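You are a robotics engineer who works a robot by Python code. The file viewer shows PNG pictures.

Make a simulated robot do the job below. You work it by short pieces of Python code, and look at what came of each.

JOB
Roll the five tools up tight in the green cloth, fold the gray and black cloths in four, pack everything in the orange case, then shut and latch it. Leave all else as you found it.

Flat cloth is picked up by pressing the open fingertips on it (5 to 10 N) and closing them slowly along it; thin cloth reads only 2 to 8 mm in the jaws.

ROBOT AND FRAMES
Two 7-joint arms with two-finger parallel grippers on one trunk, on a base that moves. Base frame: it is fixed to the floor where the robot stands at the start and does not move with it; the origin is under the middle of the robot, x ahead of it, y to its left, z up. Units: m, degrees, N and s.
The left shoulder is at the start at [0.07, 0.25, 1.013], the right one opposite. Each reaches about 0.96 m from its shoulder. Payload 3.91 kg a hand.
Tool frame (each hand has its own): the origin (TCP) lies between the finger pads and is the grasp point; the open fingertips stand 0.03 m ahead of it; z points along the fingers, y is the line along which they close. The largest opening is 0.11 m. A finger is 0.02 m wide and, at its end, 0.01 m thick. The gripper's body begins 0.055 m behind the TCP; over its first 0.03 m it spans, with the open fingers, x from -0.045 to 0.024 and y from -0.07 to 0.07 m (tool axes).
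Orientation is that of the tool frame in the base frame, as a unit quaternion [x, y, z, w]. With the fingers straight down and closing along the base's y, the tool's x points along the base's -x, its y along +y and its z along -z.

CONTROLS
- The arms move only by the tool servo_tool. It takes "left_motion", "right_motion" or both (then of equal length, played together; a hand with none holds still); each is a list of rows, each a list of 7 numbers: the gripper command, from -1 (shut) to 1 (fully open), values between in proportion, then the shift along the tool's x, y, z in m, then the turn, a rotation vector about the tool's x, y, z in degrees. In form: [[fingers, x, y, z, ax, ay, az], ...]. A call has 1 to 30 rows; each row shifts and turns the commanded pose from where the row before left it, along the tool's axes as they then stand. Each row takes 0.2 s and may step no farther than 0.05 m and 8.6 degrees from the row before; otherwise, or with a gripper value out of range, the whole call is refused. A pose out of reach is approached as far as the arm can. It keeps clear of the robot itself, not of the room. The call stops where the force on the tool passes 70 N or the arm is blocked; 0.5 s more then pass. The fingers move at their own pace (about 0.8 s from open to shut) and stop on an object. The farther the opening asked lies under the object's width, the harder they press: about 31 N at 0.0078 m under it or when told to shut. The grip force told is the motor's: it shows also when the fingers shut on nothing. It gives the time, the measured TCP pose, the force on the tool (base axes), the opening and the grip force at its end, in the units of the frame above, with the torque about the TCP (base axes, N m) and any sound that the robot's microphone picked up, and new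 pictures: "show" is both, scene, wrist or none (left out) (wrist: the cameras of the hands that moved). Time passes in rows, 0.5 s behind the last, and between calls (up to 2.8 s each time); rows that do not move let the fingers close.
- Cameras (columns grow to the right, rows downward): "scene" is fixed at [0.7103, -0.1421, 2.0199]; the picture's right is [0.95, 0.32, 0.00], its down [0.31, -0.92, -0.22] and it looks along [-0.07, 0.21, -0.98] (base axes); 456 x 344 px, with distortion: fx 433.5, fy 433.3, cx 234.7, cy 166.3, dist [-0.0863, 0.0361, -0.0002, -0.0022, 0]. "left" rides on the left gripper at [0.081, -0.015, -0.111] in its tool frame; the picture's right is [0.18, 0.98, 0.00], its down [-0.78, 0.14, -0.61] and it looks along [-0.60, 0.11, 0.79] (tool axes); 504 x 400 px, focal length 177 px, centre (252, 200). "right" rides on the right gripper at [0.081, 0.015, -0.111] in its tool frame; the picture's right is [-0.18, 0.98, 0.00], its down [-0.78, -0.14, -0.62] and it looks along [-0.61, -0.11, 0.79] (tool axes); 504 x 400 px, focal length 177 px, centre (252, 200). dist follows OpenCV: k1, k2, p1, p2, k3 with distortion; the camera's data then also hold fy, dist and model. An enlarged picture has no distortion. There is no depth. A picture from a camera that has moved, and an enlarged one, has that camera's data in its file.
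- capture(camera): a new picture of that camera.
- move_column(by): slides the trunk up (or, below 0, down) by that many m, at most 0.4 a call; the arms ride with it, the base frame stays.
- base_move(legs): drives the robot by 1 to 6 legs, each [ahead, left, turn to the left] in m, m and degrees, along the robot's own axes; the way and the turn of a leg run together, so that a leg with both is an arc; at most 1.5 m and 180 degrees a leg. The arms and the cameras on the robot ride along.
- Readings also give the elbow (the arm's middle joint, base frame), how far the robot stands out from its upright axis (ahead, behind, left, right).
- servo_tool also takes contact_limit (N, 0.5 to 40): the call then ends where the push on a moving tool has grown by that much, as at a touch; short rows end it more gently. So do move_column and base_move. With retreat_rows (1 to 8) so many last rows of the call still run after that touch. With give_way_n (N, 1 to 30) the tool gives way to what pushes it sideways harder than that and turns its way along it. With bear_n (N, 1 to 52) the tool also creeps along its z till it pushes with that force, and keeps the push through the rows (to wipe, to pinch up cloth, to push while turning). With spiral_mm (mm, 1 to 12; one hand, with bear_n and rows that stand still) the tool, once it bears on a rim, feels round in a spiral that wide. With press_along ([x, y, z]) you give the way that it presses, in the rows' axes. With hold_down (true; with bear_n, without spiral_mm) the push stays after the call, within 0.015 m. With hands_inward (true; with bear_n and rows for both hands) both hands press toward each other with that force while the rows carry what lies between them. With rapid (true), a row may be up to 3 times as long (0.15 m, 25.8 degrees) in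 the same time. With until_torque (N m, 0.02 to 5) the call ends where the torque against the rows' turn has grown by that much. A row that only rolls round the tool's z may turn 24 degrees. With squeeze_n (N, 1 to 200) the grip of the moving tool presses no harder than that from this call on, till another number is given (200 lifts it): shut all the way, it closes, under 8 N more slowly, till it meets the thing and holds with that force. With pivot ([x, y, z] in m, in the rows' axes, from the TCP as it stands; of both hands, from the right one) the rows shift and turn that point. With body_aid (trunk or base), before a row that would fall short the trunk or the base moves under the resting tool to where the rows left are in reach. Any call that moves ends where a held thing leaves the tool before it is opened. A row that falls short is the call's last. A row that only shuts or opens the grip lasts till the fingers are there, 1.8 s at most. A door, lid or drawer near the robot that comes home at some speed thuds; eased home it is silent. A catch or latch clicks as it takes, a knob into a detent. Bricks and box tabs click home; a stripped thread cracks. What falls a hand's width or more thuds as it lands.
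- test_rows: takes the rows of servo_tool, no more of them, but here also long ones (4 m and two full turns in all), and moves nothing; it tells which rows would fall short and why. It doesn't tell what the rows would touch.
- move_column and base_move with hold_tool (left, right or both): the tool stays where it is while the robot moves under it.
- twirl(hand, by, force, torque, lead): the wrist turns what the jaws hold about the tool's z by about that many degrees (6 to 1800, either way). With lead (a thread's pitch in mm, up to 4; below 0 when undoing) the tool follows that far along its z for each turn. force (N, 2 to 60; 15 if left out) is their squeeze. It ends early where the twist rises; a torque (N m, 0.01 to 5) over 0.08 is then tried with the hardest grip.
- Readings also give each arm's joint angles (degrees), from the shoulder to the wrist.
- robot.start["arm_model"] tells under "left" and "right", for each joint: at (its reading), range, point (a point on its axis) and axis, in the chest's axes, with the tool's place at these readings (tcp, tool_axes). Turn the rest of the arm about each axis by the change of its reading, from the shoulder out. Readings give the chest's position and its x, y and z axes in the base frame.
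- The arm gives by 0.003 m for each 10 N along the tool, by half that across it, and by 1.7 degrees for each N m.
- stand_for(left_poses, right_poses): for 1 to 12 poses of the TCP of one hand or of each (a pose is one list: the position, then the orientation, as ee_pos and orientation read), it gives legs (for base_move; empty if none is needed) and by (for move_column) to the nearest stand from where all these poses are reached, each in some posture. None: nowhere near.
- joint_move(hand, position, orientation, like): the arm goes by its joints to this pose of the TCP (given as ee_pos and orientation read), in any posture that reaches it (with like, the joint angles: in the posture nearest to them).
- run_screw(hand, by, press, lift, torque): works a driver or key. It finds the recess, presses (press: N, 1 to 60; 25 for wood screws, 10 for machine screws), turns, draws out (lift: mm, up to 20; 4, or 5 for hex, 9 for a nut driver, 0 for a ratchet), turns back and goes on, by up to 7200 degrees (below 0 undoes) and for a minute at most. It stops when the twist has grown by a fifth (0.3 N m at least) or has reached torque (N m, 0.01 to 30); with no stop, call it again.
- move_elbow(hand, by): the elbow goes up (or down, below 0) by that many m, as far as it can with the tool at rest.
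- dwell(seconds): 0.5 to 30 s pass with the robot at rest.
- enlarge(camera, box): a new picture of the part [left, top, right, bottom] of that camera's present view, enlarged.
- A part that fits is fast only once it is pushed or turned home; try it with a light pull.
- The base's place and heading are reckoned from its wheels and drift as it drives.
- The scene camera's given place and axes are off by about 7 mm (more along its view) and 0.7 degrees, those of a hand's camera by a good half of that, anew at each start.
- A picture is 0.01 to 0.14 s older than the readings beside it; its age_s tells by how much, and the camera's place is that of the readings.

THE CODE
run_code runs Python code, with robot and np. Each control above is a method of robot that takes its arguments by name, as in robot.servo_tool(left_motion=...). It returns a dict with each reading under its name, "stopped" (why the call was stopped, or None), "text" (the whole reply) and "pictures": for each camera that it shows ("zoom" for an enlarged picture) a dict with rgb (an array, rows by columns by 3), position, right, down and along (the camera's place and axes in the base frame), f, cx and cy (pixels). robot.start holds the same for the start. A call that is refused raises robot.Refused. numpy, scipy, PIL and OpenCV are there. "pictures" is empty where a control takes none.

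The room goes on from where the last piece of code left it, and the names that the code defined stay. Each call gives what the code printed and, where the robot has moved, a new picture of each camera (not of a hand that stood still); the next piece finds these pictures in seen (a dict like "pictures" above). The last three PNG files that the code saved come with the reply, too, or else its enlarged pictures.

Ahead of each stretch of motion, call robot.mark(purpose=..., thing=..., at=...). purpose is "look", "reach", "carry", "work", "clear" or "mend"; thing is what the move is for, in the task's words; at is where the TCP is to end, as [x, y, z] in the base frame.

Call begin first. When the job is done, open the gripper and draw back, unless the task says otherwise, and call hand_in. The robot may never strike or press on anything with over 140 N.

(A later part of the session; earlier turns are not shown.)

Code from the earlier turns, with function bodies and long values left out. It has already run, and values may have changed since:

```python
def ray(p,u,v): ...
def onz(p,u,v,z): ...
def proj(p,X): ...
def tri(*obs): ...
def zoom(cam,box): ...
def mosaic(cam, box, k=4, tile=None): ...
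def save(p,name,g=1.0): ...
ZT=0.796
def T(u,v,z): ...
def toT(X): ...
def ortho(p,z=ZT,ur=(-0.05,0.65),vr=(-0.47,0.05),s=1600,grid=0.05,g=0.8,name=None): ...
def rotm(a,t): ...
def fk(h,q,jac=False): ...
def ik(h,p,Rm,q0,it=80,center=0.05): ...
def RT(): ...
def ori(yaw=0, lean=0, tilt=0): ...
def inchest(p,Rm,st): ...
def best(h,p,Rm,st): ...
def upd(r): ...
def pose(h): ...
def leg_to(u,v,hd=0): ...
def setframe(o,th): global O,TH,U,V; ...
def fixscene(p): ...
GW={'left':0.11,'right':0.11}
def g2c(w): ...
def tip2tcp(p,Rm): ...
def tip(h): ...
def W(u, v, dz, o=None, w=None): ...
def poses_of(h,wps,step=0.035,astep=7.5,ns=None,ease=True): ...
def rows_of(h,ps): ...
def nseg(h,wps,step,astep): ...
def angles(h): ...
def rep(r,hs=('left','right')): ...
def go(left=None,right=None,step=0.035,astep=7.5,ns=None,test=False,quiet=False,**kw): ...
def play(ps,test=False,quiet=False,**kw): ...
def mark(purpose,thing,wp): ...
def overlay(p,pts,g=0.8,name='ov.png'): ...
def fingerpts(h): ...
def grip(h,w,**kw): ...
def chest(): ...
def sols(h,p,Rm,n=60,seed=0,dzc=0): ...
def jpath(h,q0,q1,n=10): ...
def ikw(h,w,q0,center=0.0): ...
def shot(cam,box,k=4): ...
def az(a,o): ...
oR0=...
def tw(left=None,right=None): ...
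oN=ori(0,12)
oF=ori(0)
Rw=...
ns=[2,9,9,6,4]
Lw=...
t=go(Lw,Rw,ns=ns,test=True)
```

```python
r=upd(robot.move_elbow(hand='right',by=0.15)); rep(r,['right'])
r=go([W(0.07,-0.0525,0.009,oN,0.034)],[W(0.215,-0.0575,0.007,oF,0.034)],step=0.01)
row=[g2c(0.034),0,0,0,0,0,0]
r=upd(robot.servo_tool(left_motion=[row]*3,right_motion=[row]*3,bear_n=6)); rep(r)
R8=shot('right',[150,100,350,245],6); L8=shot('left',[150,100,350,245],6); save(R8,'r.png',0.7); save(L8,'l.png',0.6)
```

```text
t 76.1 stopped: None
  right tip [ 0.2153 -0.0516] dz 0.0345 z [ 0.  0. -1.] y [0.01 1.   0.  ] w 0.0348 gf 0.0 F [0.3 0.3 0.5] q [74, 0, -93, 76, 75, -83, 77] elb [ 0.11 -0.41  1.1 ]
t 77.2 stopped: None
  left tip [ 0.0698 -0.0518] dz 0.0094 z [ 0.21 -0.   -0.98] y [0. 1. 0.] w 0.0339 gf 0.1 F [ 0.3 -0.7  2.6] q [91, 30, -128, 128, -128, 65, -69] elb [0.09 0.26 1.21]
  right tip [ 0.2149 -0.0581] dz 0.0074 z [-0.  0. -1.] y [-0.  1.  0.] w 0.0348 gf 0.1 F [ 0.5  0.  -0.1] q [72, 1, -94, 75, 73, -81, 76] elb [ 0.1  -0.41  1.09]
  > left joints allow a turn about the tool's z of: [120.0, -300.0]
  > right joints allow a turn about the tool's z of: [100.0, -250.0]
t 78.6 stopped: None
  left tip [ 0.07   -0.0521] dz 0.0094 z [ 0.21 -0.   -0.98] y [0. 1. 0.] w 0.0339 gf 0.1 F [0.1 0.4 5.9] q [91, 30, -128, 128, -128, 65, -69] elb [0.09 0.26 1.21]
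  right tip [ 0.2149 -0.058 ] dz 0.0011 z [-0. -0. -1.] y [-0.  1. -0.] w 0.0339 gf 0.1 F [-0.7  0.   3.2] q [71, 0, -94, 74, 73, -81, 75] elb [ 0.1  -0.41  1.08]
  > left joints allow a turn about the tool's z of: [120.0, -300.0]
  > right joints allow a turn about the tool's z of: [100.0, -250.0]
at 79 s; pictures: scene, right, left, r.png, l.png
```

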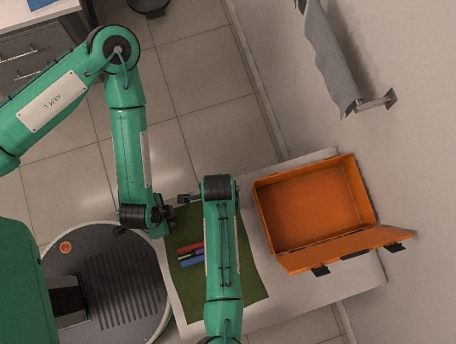

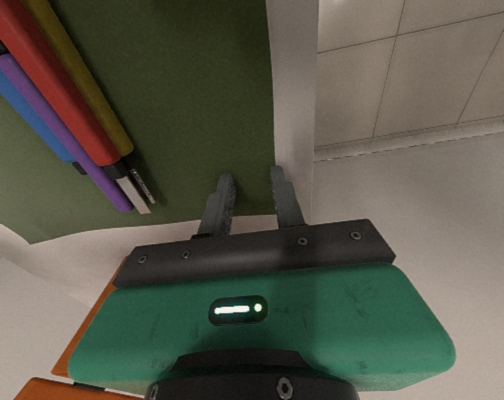

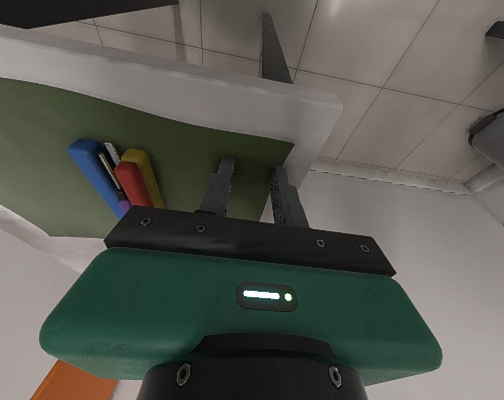

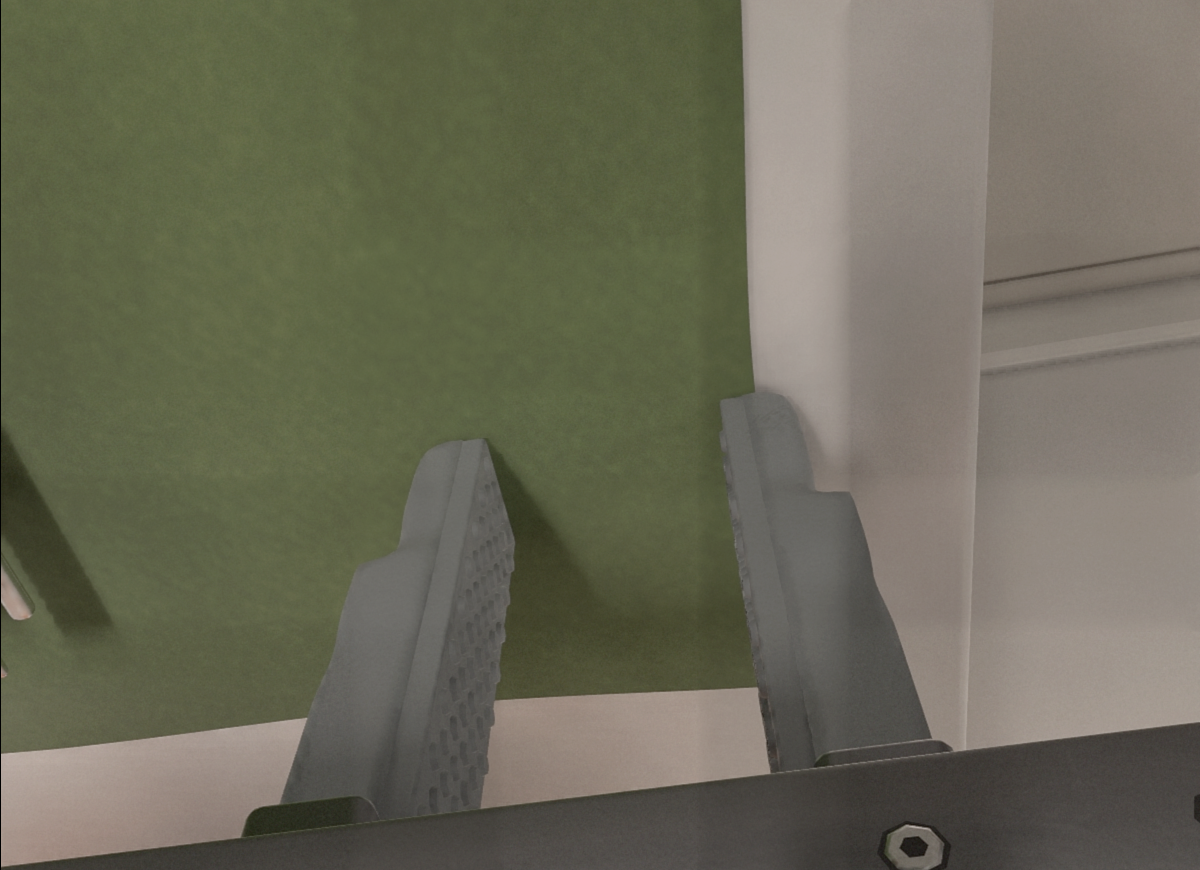

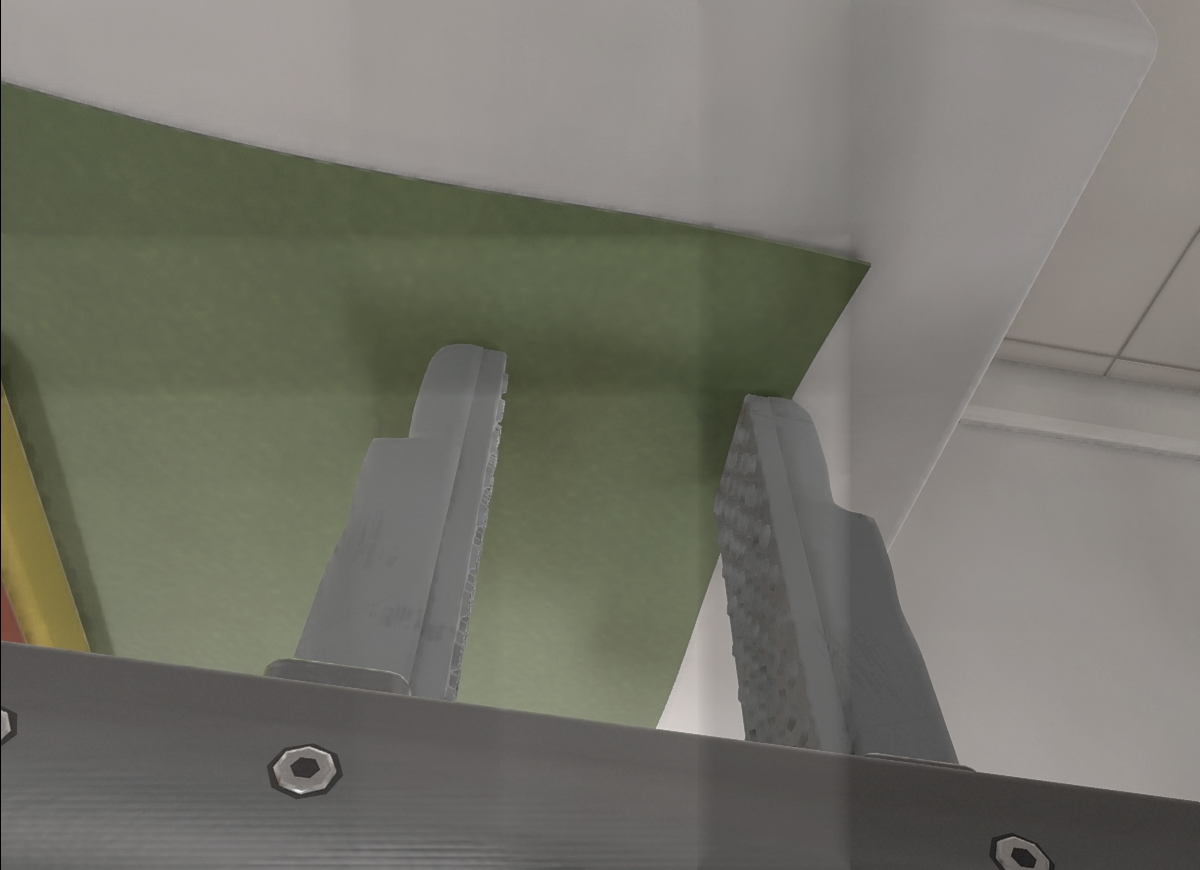

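```python
def pinch_rows(w0,dy=0.0,n=6):
    ws=list(np.linspace(w0,0.010,n))[1:]+[0.0]; rows=[[g2c(w0),0,0,0,0,0,0]]*2; pw=w0
    for w in ws:
        rows.append([g2c(w),0,dy*(pw-w)/2,0,0,0,0]); pw=w
    return rows+[[-1,0,0,0,0,0,0]]*3
rows=pinch_rows(0.034,-0.85)
r=upd(robot.servo_tool(left_motion=rows,right_motion=rows,bear_n=6,squeeze_n=25)); GW['left']=GW['right']=0; rep(r)
R8=shot('right',[100,0,380,245],4); L8=shot('left',[100,60,380,245],4); save(R8,'r.png',0.7); save(L8,'l.png',0.6)
```

```text
t 80.9 stopped: None
  left tip [ 0.0704 -0.0664] dz 0.0091 z [ 0.22  0.   -0.98] y [0.01 1.   0.  ] w 0.003 gf 23.8 F [1.1 1.6 7.5] q [91, 27, -127, 128, -127, 66, -68] elb [0.09 0.24 1.21]
  right tip [ 0.2143 -0.0711] dz 0.0017 z [-0.    0.01 -1.  ] y [-0.    1.    0.01] w 0.0021 gf 31.3 F [-0.7  1.2  6.8] q [71, 2, -94, 77, 72, -81, 76] elb [ 0.1  -0.42  1.08]
  > left joints allow a turn about the tool's z of: [120.0, -300.0]
  > right joints allow a turn about the tool's z of: [100.0, -250.0]
at 81 s; pictures: scene, right, left, r.png, l.png
```

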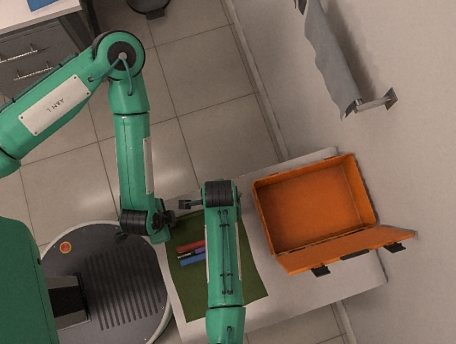

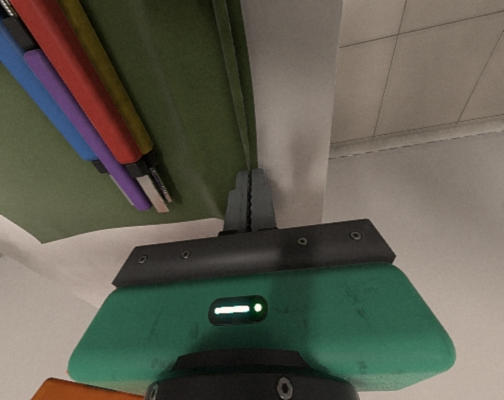

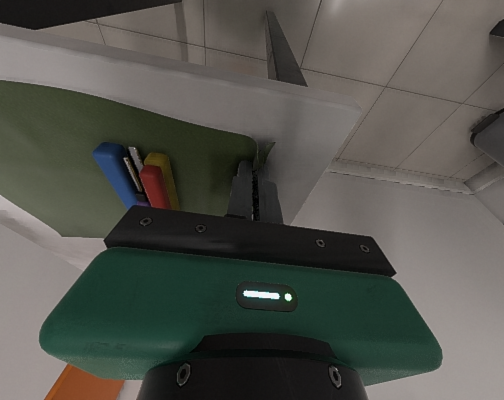

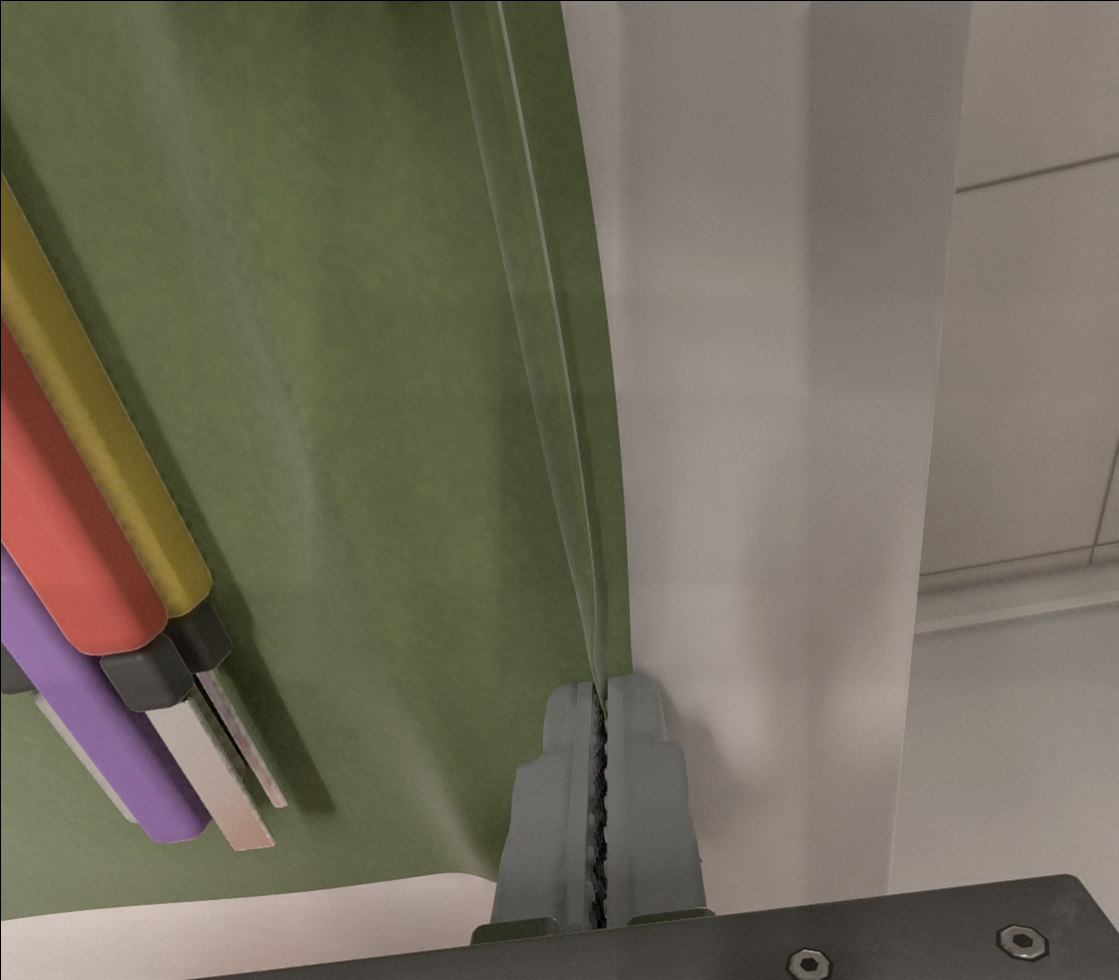

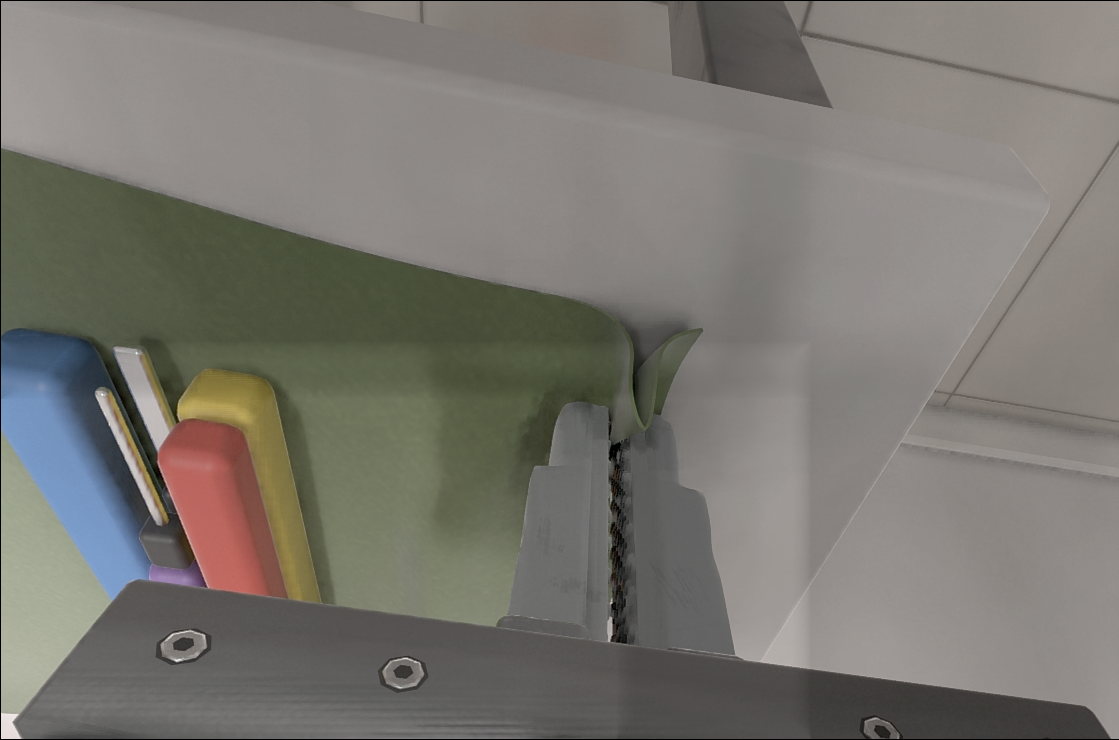

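```python
def flap(u,ln,Lf,off):
    w=[]
    for a,t in [(15,0),(35,3),(55,8),(75,14),(90,19)]:
        w.append(W(u,-0.146+(Lf-0.002)*np.cos(np.radians(a)),off+0.002+(Lf-0.002)*np.sin(np.radians(a)),ori(0,ln,t),0))
    L2=Lf-0.029
    for a,t in [(115,25),(140,32),(162,39),(180,45)]:
        w.append(W(u,-0.148+L2*np.cos(np.radians(a)),off+0.031+L2*np.sin(np.radians(a)),ori(0,ln,t),0))
    return w
Lw=flap(0.0704,12,0.078,0.0065); Rw=flap(0.2145,0,0.075,0.0)
t=go(Lw,Rw,step=0.014,test=True)
if 'fall short' not in t['text']:
    mark('work','green cloth',Rw[-1])
    r=go(Lw,Rw,step=0.014)
    R8=shot('right',[60,0,440,245],3); L8=shot('left',[100,60,380,245],4); save(R8,'r.png',0.7); save(L8,'l.png',0.6)
    S=shot('scene',[150,200,280,330],6); save(S,'s.png',0.7)
```

```text
20 rows: every row is in reach
t 86.1 stopped: None
  left tip [ 0.0704 -0.1974] dz 0.0353 z [ 0.2   0.69 -0.7 ] y [-0.    0.71  0.7 ] w 0.0018 gf 20.6 F [-0.3 -0.9 -0.8] q [90, -17, -126, 92, -89, 100, -75] elb [ 0.11 -0.06  1.2 ]
  right tip [ 0.2148 -0.1949] dz 0.0288 z [-0.    0.7  -0.71] y [-0.    0.71  0.7 ] w 0.0021 gf 31.4 F [-0.7  0.5  0.5] q [54, 36, -74, 97, 90, -51, 45] elb [-0.01 -0.65  1.02]
  > left joints allow a turn about the tool's z of: [90.0, -250.0]
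  > right joints allow a turn about the tool's z of: [130.0, -210.0]
at 86 s; pictures: scene, right, left, r.png, l.png, s.png
```

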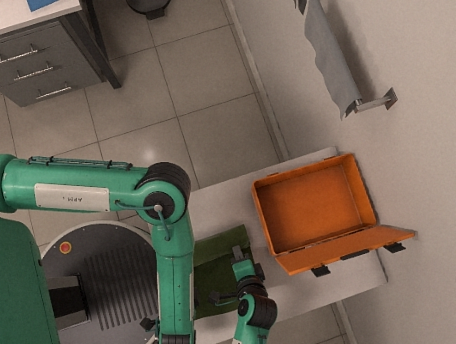

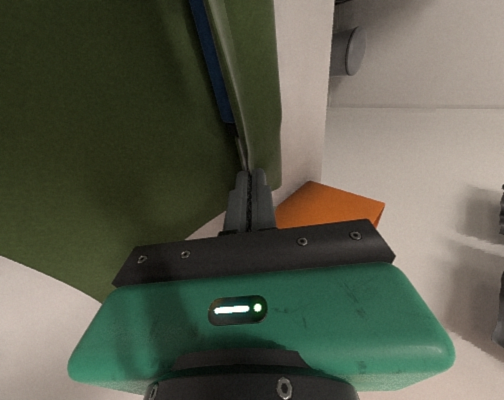

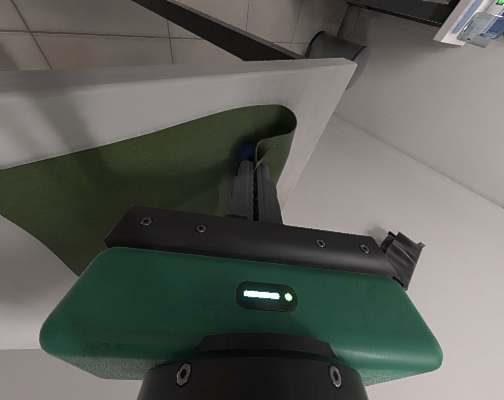

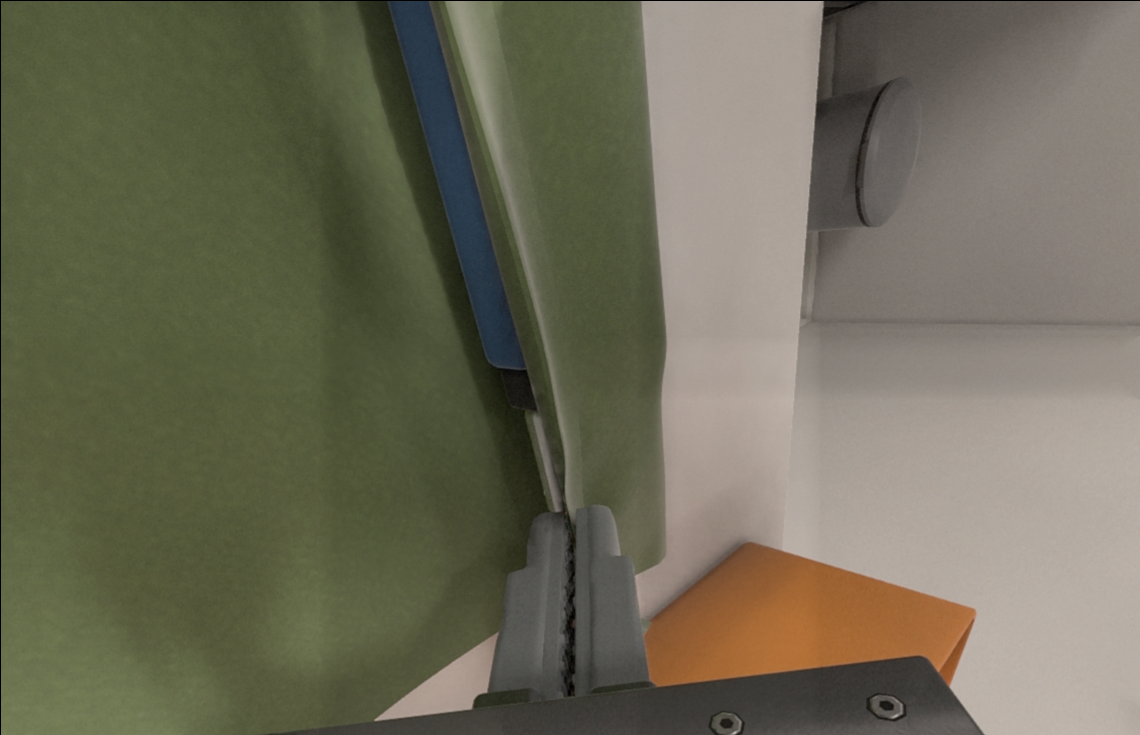

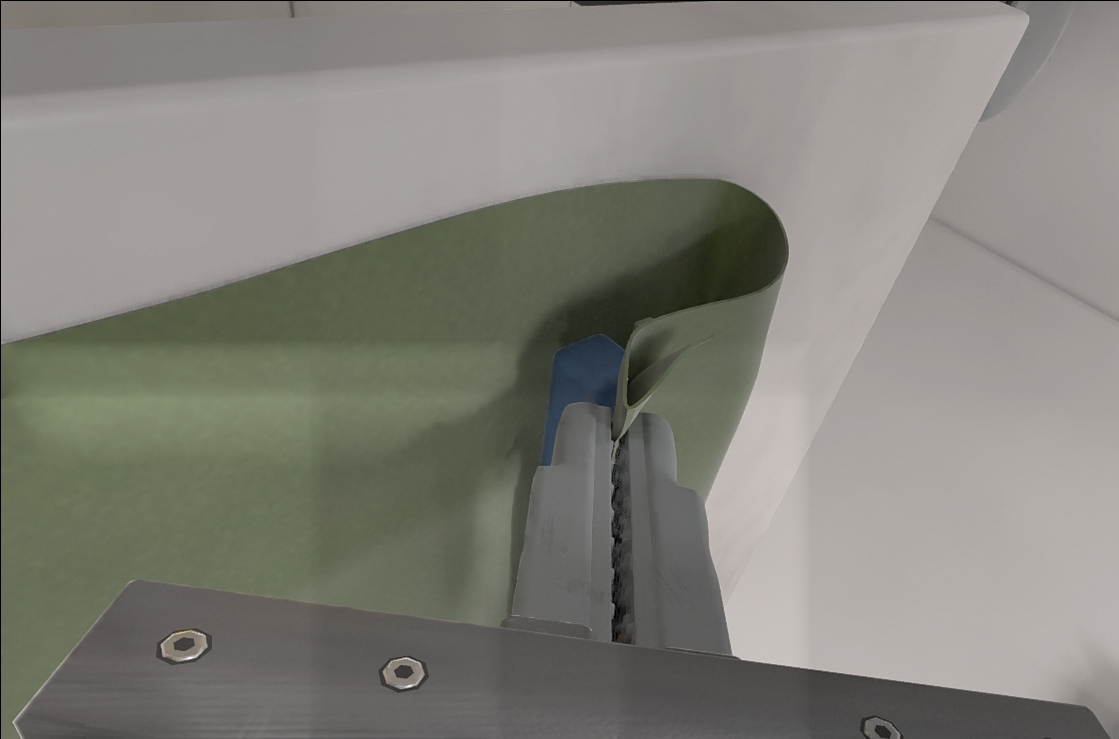

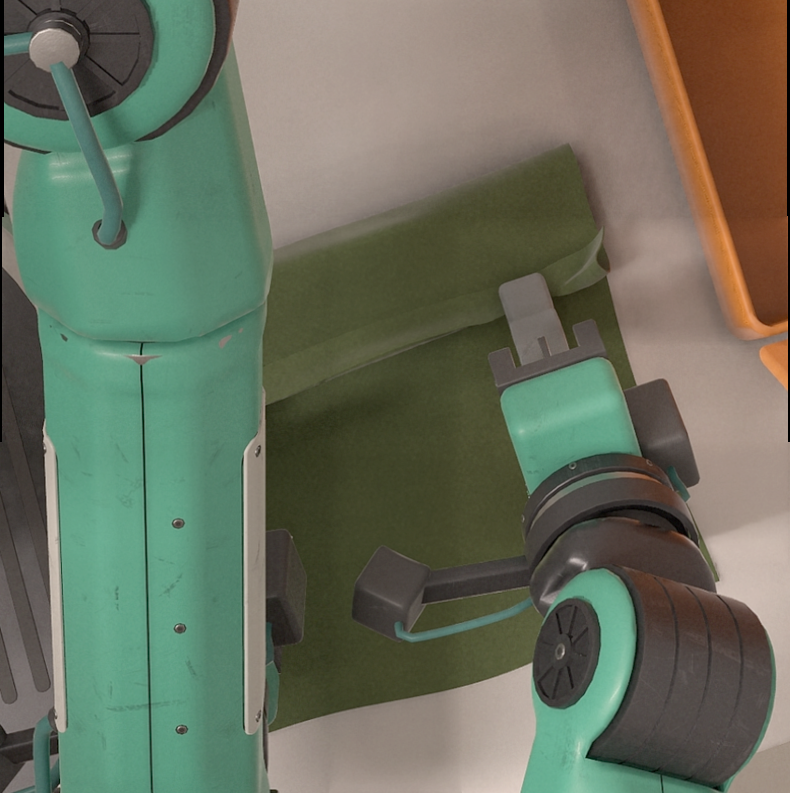

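```python
ortho(R8,z=ZT+0.003,name='o1.png',ur=(0.05,0.3),vr=(-0.28,-0.08),s=3500,grid=0.02)
ortho(L8,z=ZT+0.008,name='o2.png',ur=(-0.02,0.2),vr=(-0.28,-0.08),s=3500,grid=0.02)
ortho(S,z=ZT+0.028,name='o3.png',ur=(0.05,0.3),vr=(-0.28,-0.08),s=3500,grid=0.02)
```

```text
at 86 s; pictures: o1.png, o2.png, o3.png
```

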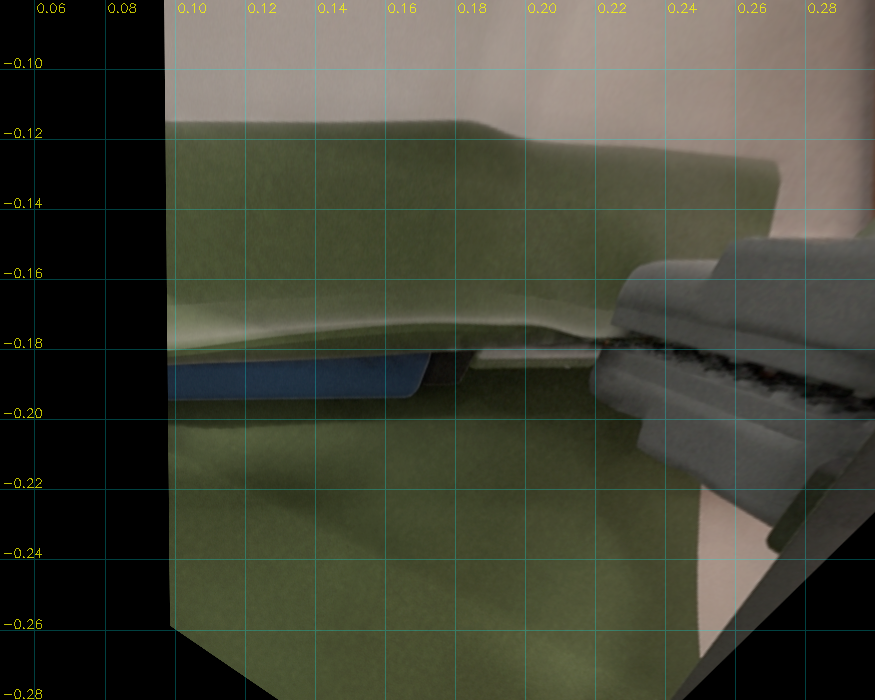

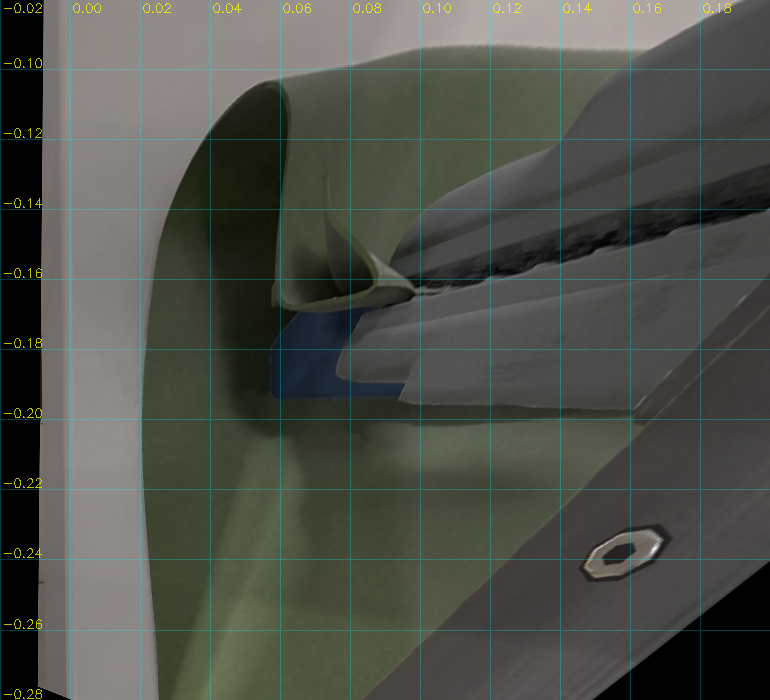

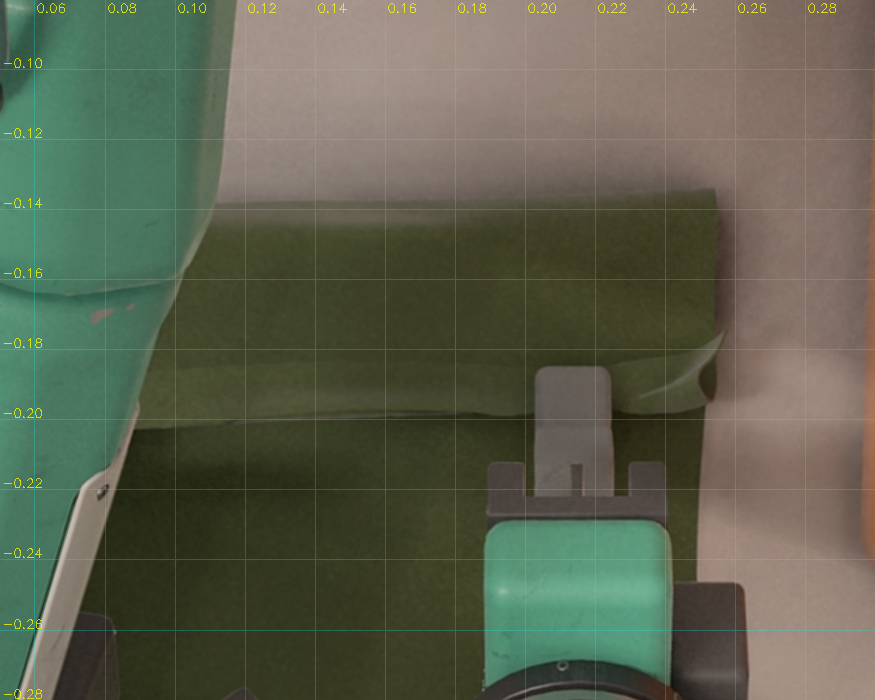

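```python
Lw=[W(0.0704,-0.203,0.0065+0.025,ori(0,12,46),0),W(0.0704,-0.204,0.0065+0.018,ori(0,12,47),0)]
Rw=[W(0.2145,-0.202,0.025,ori(0,0,46),0),W(0.2145,-0.203,0.018,ori(0,0,47),0)]
r=go(Lw,Rw,step=0.004)
R8=shot('right',[60,0,440,245],3); L8=shot('left',[100,60,380,245],4); save(R8,'r.png',0.7); save(L8,'l.png',0.6)
S=shot('scene',[150,200,280,330],6); ortho(S,z=ZT+0.028,name='o3.png',ur=(0.05,0.3),vr=(-0.28,-0.08),s=3500,grid=0.02)
```

```text
t 87.7 stopped: None
  left tip [ 0.0703 -0.2036] dz 0.0250 z [ 0.21  0.72 -0.66] y [0.   0.68 0.74] w 0.0018 gf 21.4 F [-0.1 -0.5 -0.3] q [88, -20, -127, 88, -89, 102, -77] elb [ 0.1  -0.07  1.19]
  right tip [ 0.2152 -0.2032] dz 0.0177 z [ 0.    0.73 -0.68] y [0.   0.68 0.73] w 0.0021 gf 31.6 F [-0.4  0.4  0.3] q [52, 38, -74, 96, 94, -48, 40] elb [-0.02 -0.65  1.01]
  > left joints allow a turn about the tool's z of: [90.0, -250.0]
  > right joints allow a turn about the tool's z of: [130.0, -210.0]
at 88 s; pictures: scene, right, left, r.png, l.png, o3.png
```

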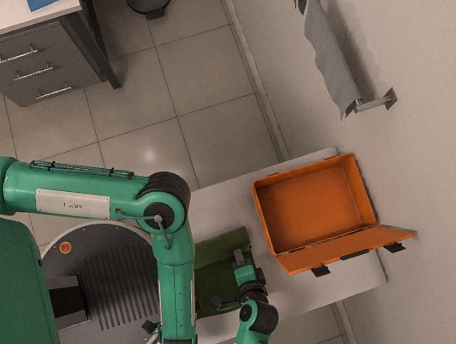

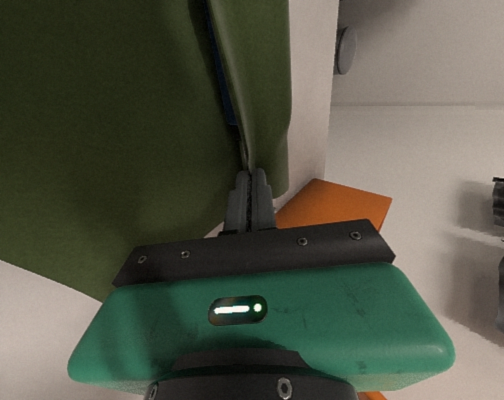

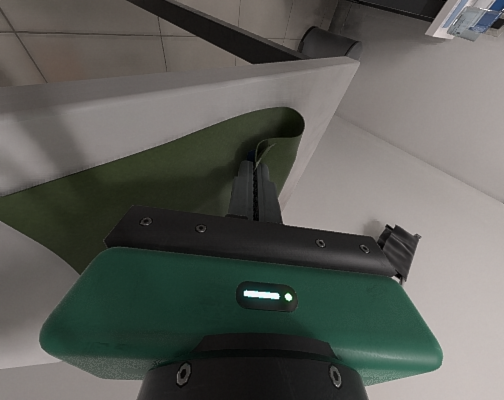

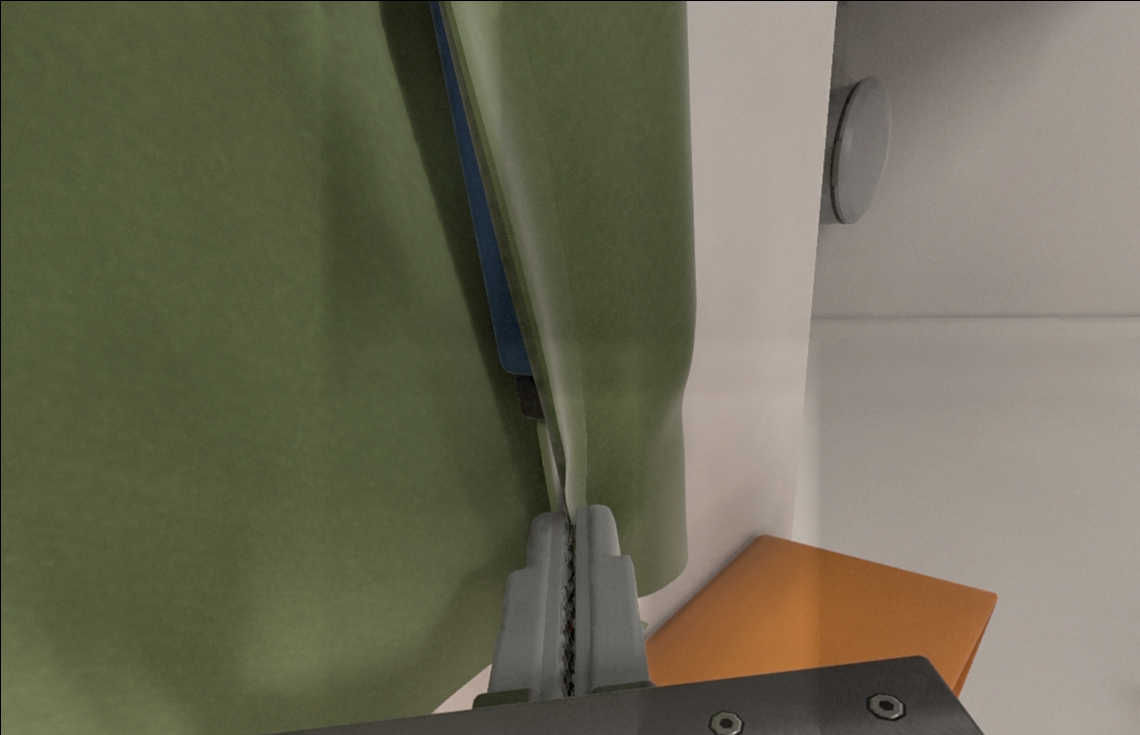

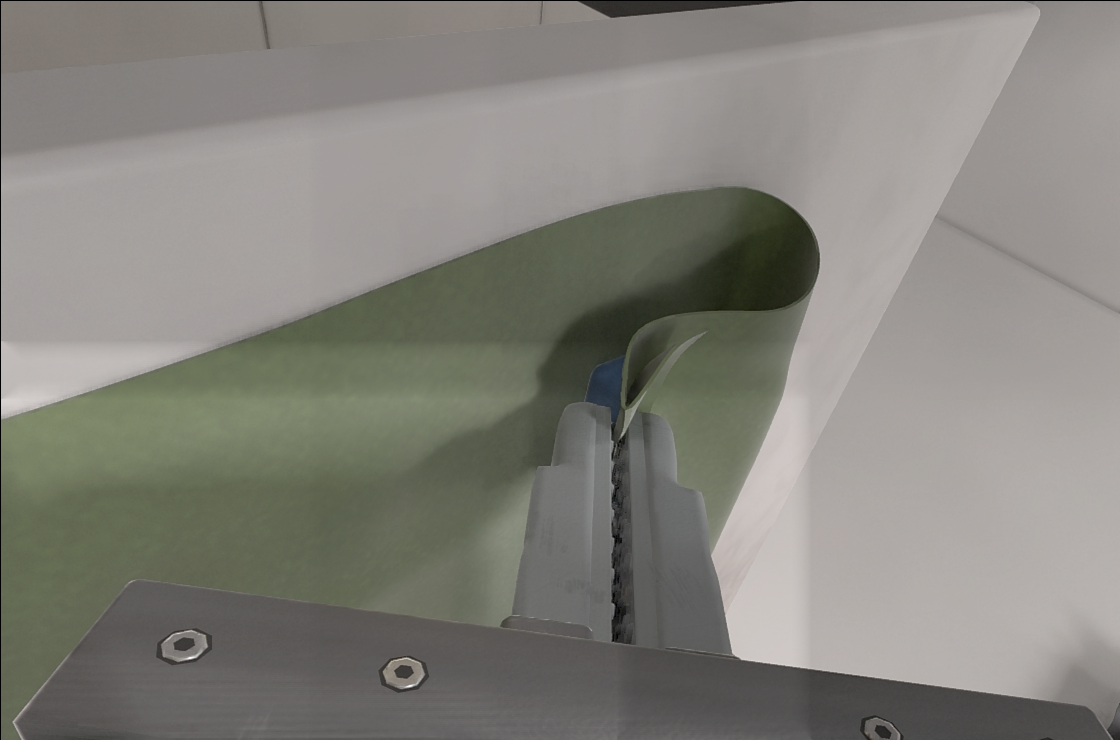

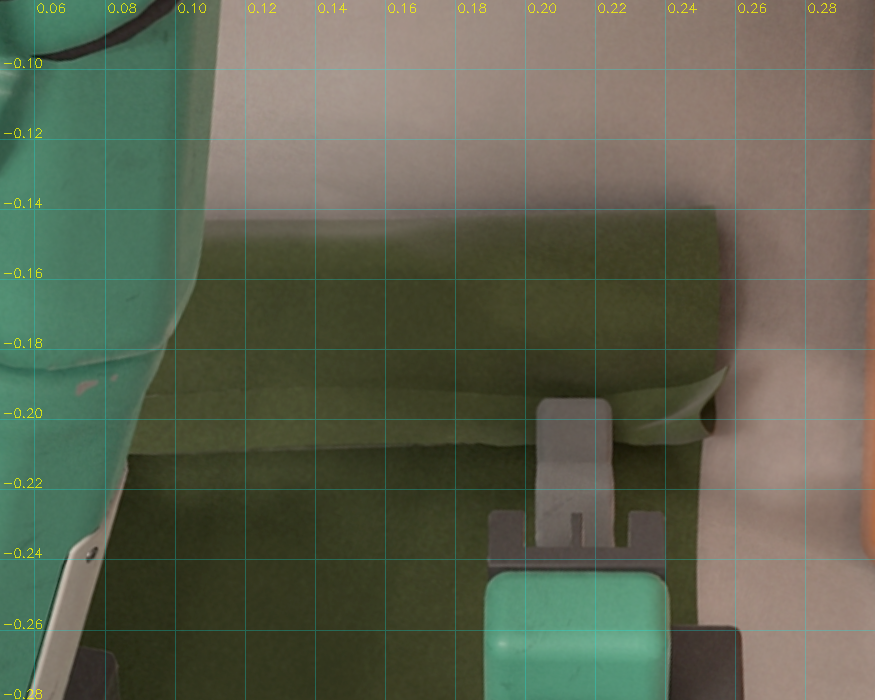

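```python
mark('clear','green cloth',W(0.2145,-0.235,0.05,ori(0,0,45)))
r=grip(['left','right'],0.016)
Lw=[W(0.066,-0.22,0.0065+0.033,ori(0,12,46),0.016),W(0.06,-0.232,0.0065+0.06,ori(0,12,38),0.02)]
Rw=[W(0.2145,-0.219,0.033,ori(0,0,46),0.016),W(0.2145,-0.23,0.06,ori(0,0,38),0.03)]
r=go(Lw,Rw,step=[0.008,0.015])
R8=shot('right',[60,0,440,245],3); L8=shot('left',[100,60,380,245],4); save(R8,'r.png',0.7); save(L8,'l.png',0.6)
S=shot('scene',[150,200,280,330],6); ortho(S,z=ZT+0.02,name='o3.png',ur=(0.05,0.3),vr=(-0.28,-0.08),s=3500,grid=0.02)
```

```text
t 88.5 stopped: None
  left tip [ 0.0704 -0.2037] dz 0.0245 z [ 0.21  0.72 -0.66] y [0.   0.68 0.74] w 0.0159 gf 0.1 F [-0.3 -0.5 -0.7] q [88, -20, -127, 88, -89, 102, -77] elb [ 0.1  -0.07  1.19]
  right tip [ 0.2145 -0.2031] dz 0.0179 z [ 0.    0.73 -0.68] y [0.   0.68 0.73] w 0.0159 gf 0.1 F [-0.3 -0.   0.3] q [52, 38, -74, 96, 94, -48, 40] elb [-0.02 -0.65  1.01]
  > left joints allow a turn about the tool's z of: [90.0, -250.0]
  > right joints allow a turn about the tool's z of: [130.0, -210.0]
t 90.8 stopped: None
  left tip [ 0.0599 -0.2307] dz 0.0668 z [ 0.21  0.6  -0.77] y [0.   0.79 0.61] w 0.0201 gf 0.0 F [-0.4 -0.4 -0.7] q [93, -17, -120, 95, -89, 99, -73] elb [ 0.11 -0.06  1.22]
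  right tip [ 0.2147 -0.2284] dz 0.0599 z [ 0.    0.62 -0.79] y [-0.    0.79  0.62] w 0.0297 gf 0.1 F [-0.2  0.2 -0.1] q [59, 40, -76, 101, 89, -57, 50] elb [-0.   -0.67  1.05]
  > left joints allow a turn about the tool's z of: [90.0, -240.0]
  > right joints allow a turn about the tool's z of: [120.0, -220.0]
at 91 s; pictures: scene, right, left, r.png, l.png, o3.png
```

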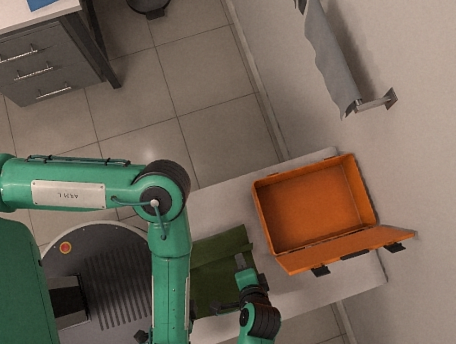

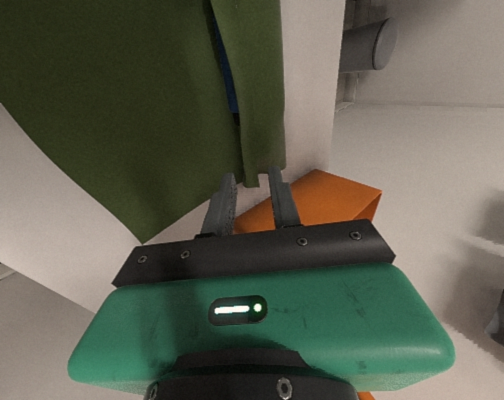

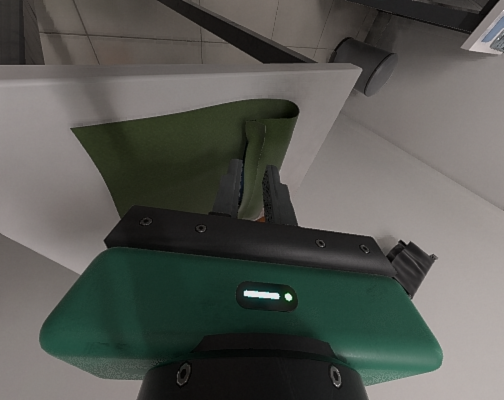

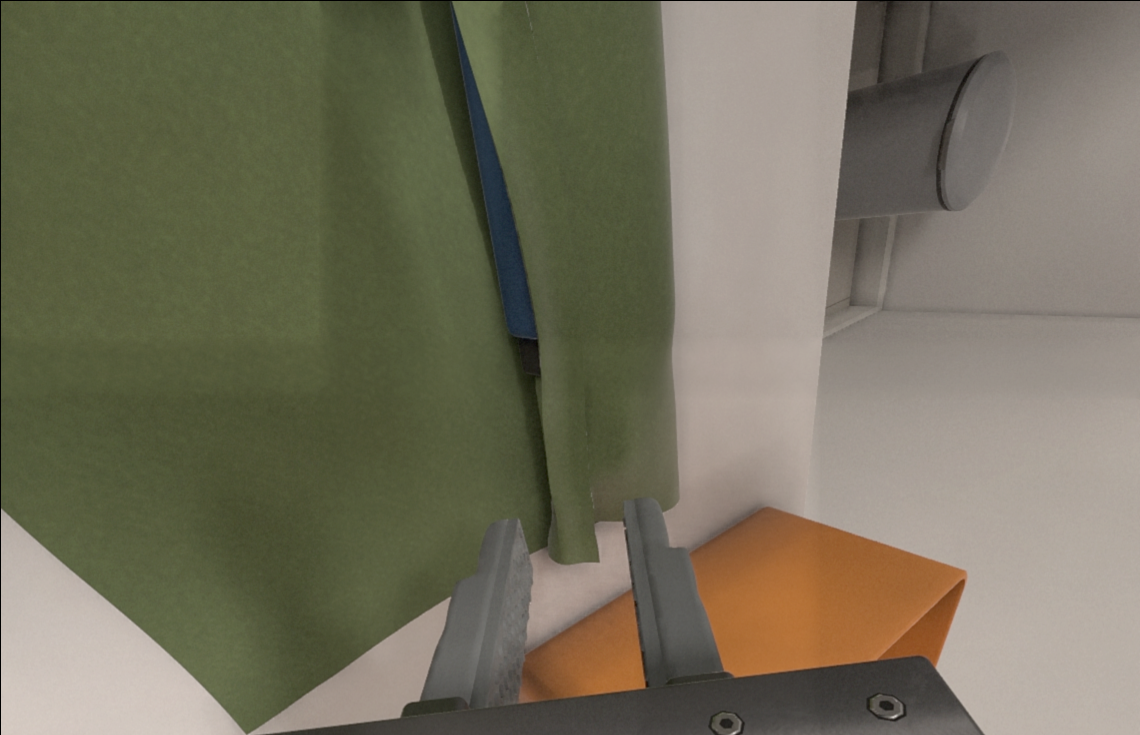

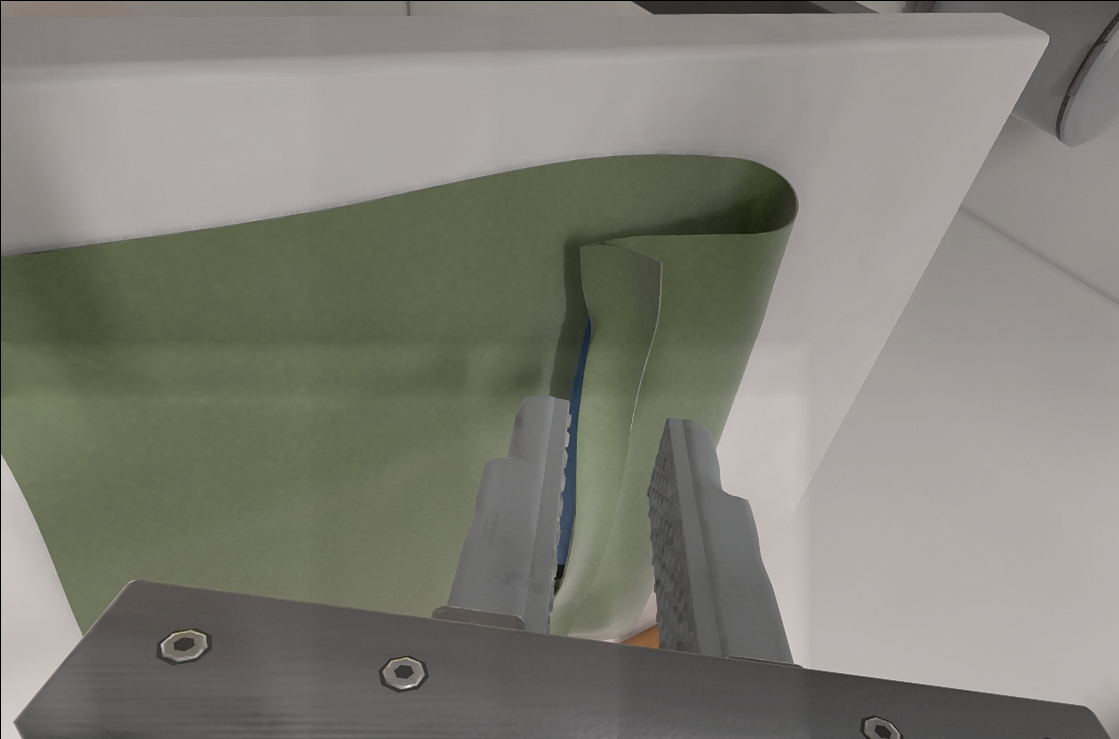

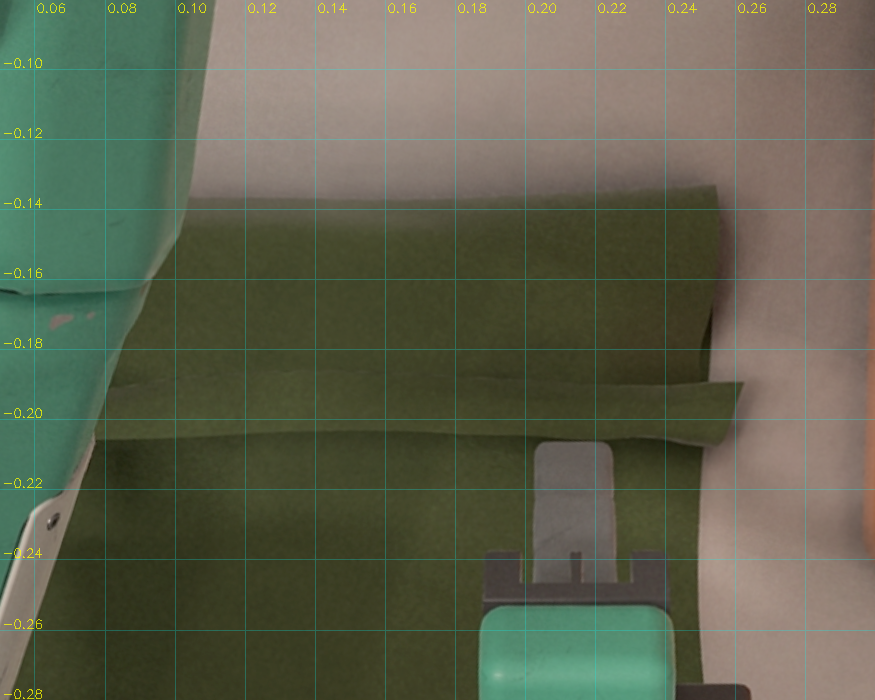

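```python
def rolled(u,vp,zp,w,t,ln=0,depth=0.0,wcmd=None):
    # pose with the front finger's inner tip edge at (vp,zp), jaw width w, tilt t
    a=np.radians(t); return W(u,vp+w/2*np.cos(a),zp+w/2*np.sin(a),ori(0,ln,t),wcmd)
Lwait=W(0.09,-0.075,0.10,ori(0,0,-22),0.06)
Lw=[W(0.055,-0.20,0.10,ori(0,12,25),0.03),W(0.06,-0.09,0.12,ori(0,8,-10),0.05),W(0.085,-0.02,0.11,ori(0,0,-22),0.06)]
Rw=[W(0.213,-0.22,0.08,ori(0,0,32),0.04),W(0.19,-0.19,0.08,ori(0,0,12),0.06),W(0.152,-0.166,0.05,ori(0,0,0),0.068)]
t=go(Lw,Rw,test=True)
tw(Lw+[Lw[-1]]*3+[W(0.10,-0.16,0.07,ori(0,0,-22),0.06),W(0.10,-0.20,0.022,ori(0,0,-22),0.06),W(0.10,-0.20,0.022,ori(0,0,-22),0.03),W(0.10,-0.20,0.022,ori(0,0,-22),0.03),W(0.10,-0.205,0.015,ori(0,0,10)),W(0.10,-0.21,0.02,ori(0,0,45))],
   Rw+[rolled(0.152,-0.197,0.005,0.049,0,wcmd=0.049),rolled(0.152,-0.197,0.011,0.049,35),rolled(0.152,-0.197,0.014,0.049,67)]+[rolled(0.152,-0.197,0.014,0.049,67)]*2+[W(0.152,-0.26,0.07,ori(0,0,62),0.06),W(0.2,-0.40,0.08,ori(0,0,45),0.06),W(0.2,-0.44,0.08,ori(0,0,45),0.06),W(0.2,-0.44,0.08,ori(0,0,45),0.06)])
```

```text
10 rows: every row is in reach
every row is in reach
at 91 s; pictures: scene
```

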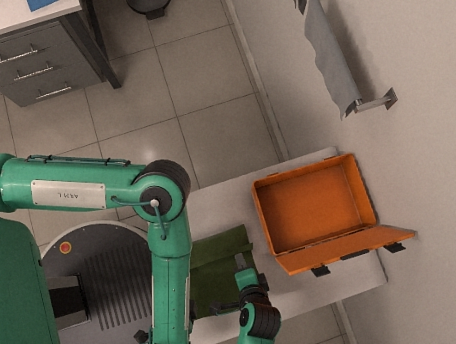

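```python
mark('reach','tools in the green cloth',rolled(0.152,-0.197,0.005,0.049,0))
r=go(Lw,Rw,ns=[3,6,5])
R8=shot('right',[120,0,400,245],4); overlay(R8,fingerpts('right'),0.7); L8=shot('left',[60,0,380,245],3); save(L8,'l.png',0.6)
ortho(R8,z=ZT+0.018,name='o3.png',ur=(0.0,0.3),vr=(-0.28,-0.08),s=3500,grid=0.02,g=0.65)
```

```text
t 94.8 stopped: None
  left tip [ 0.0843 -0.0203] dz 0.1086 z [ 0.   -0.38 -0.93] y [-0.    0.93 -0.38] w 0.0582 gf 0.0 F [-0.1  0.1 -0.3] q [96, 56, -116, 130, -94, 50, -108] elb [-0.03  0.4   1.23]
  right tip [ 0.1514 -0.1665] dz 0.0501 z [ 0. -0. -1.] y [-0.  1. -0.] w 0.0666 gf 0.1 F [-0.1  0.1  0.4] q [72, 18, -92, 102, 72, -87, 84] elb [ 0.09 -0.53  1.1 ]
  > left joints allow a turn about the tool's z of: [60.0, -280.0]
  > right joints allow a turn about the tool's z of: [100.0, -260.0]
at 95 s; pictures: scene, right, left, ov.png, l.png, o3.png
```

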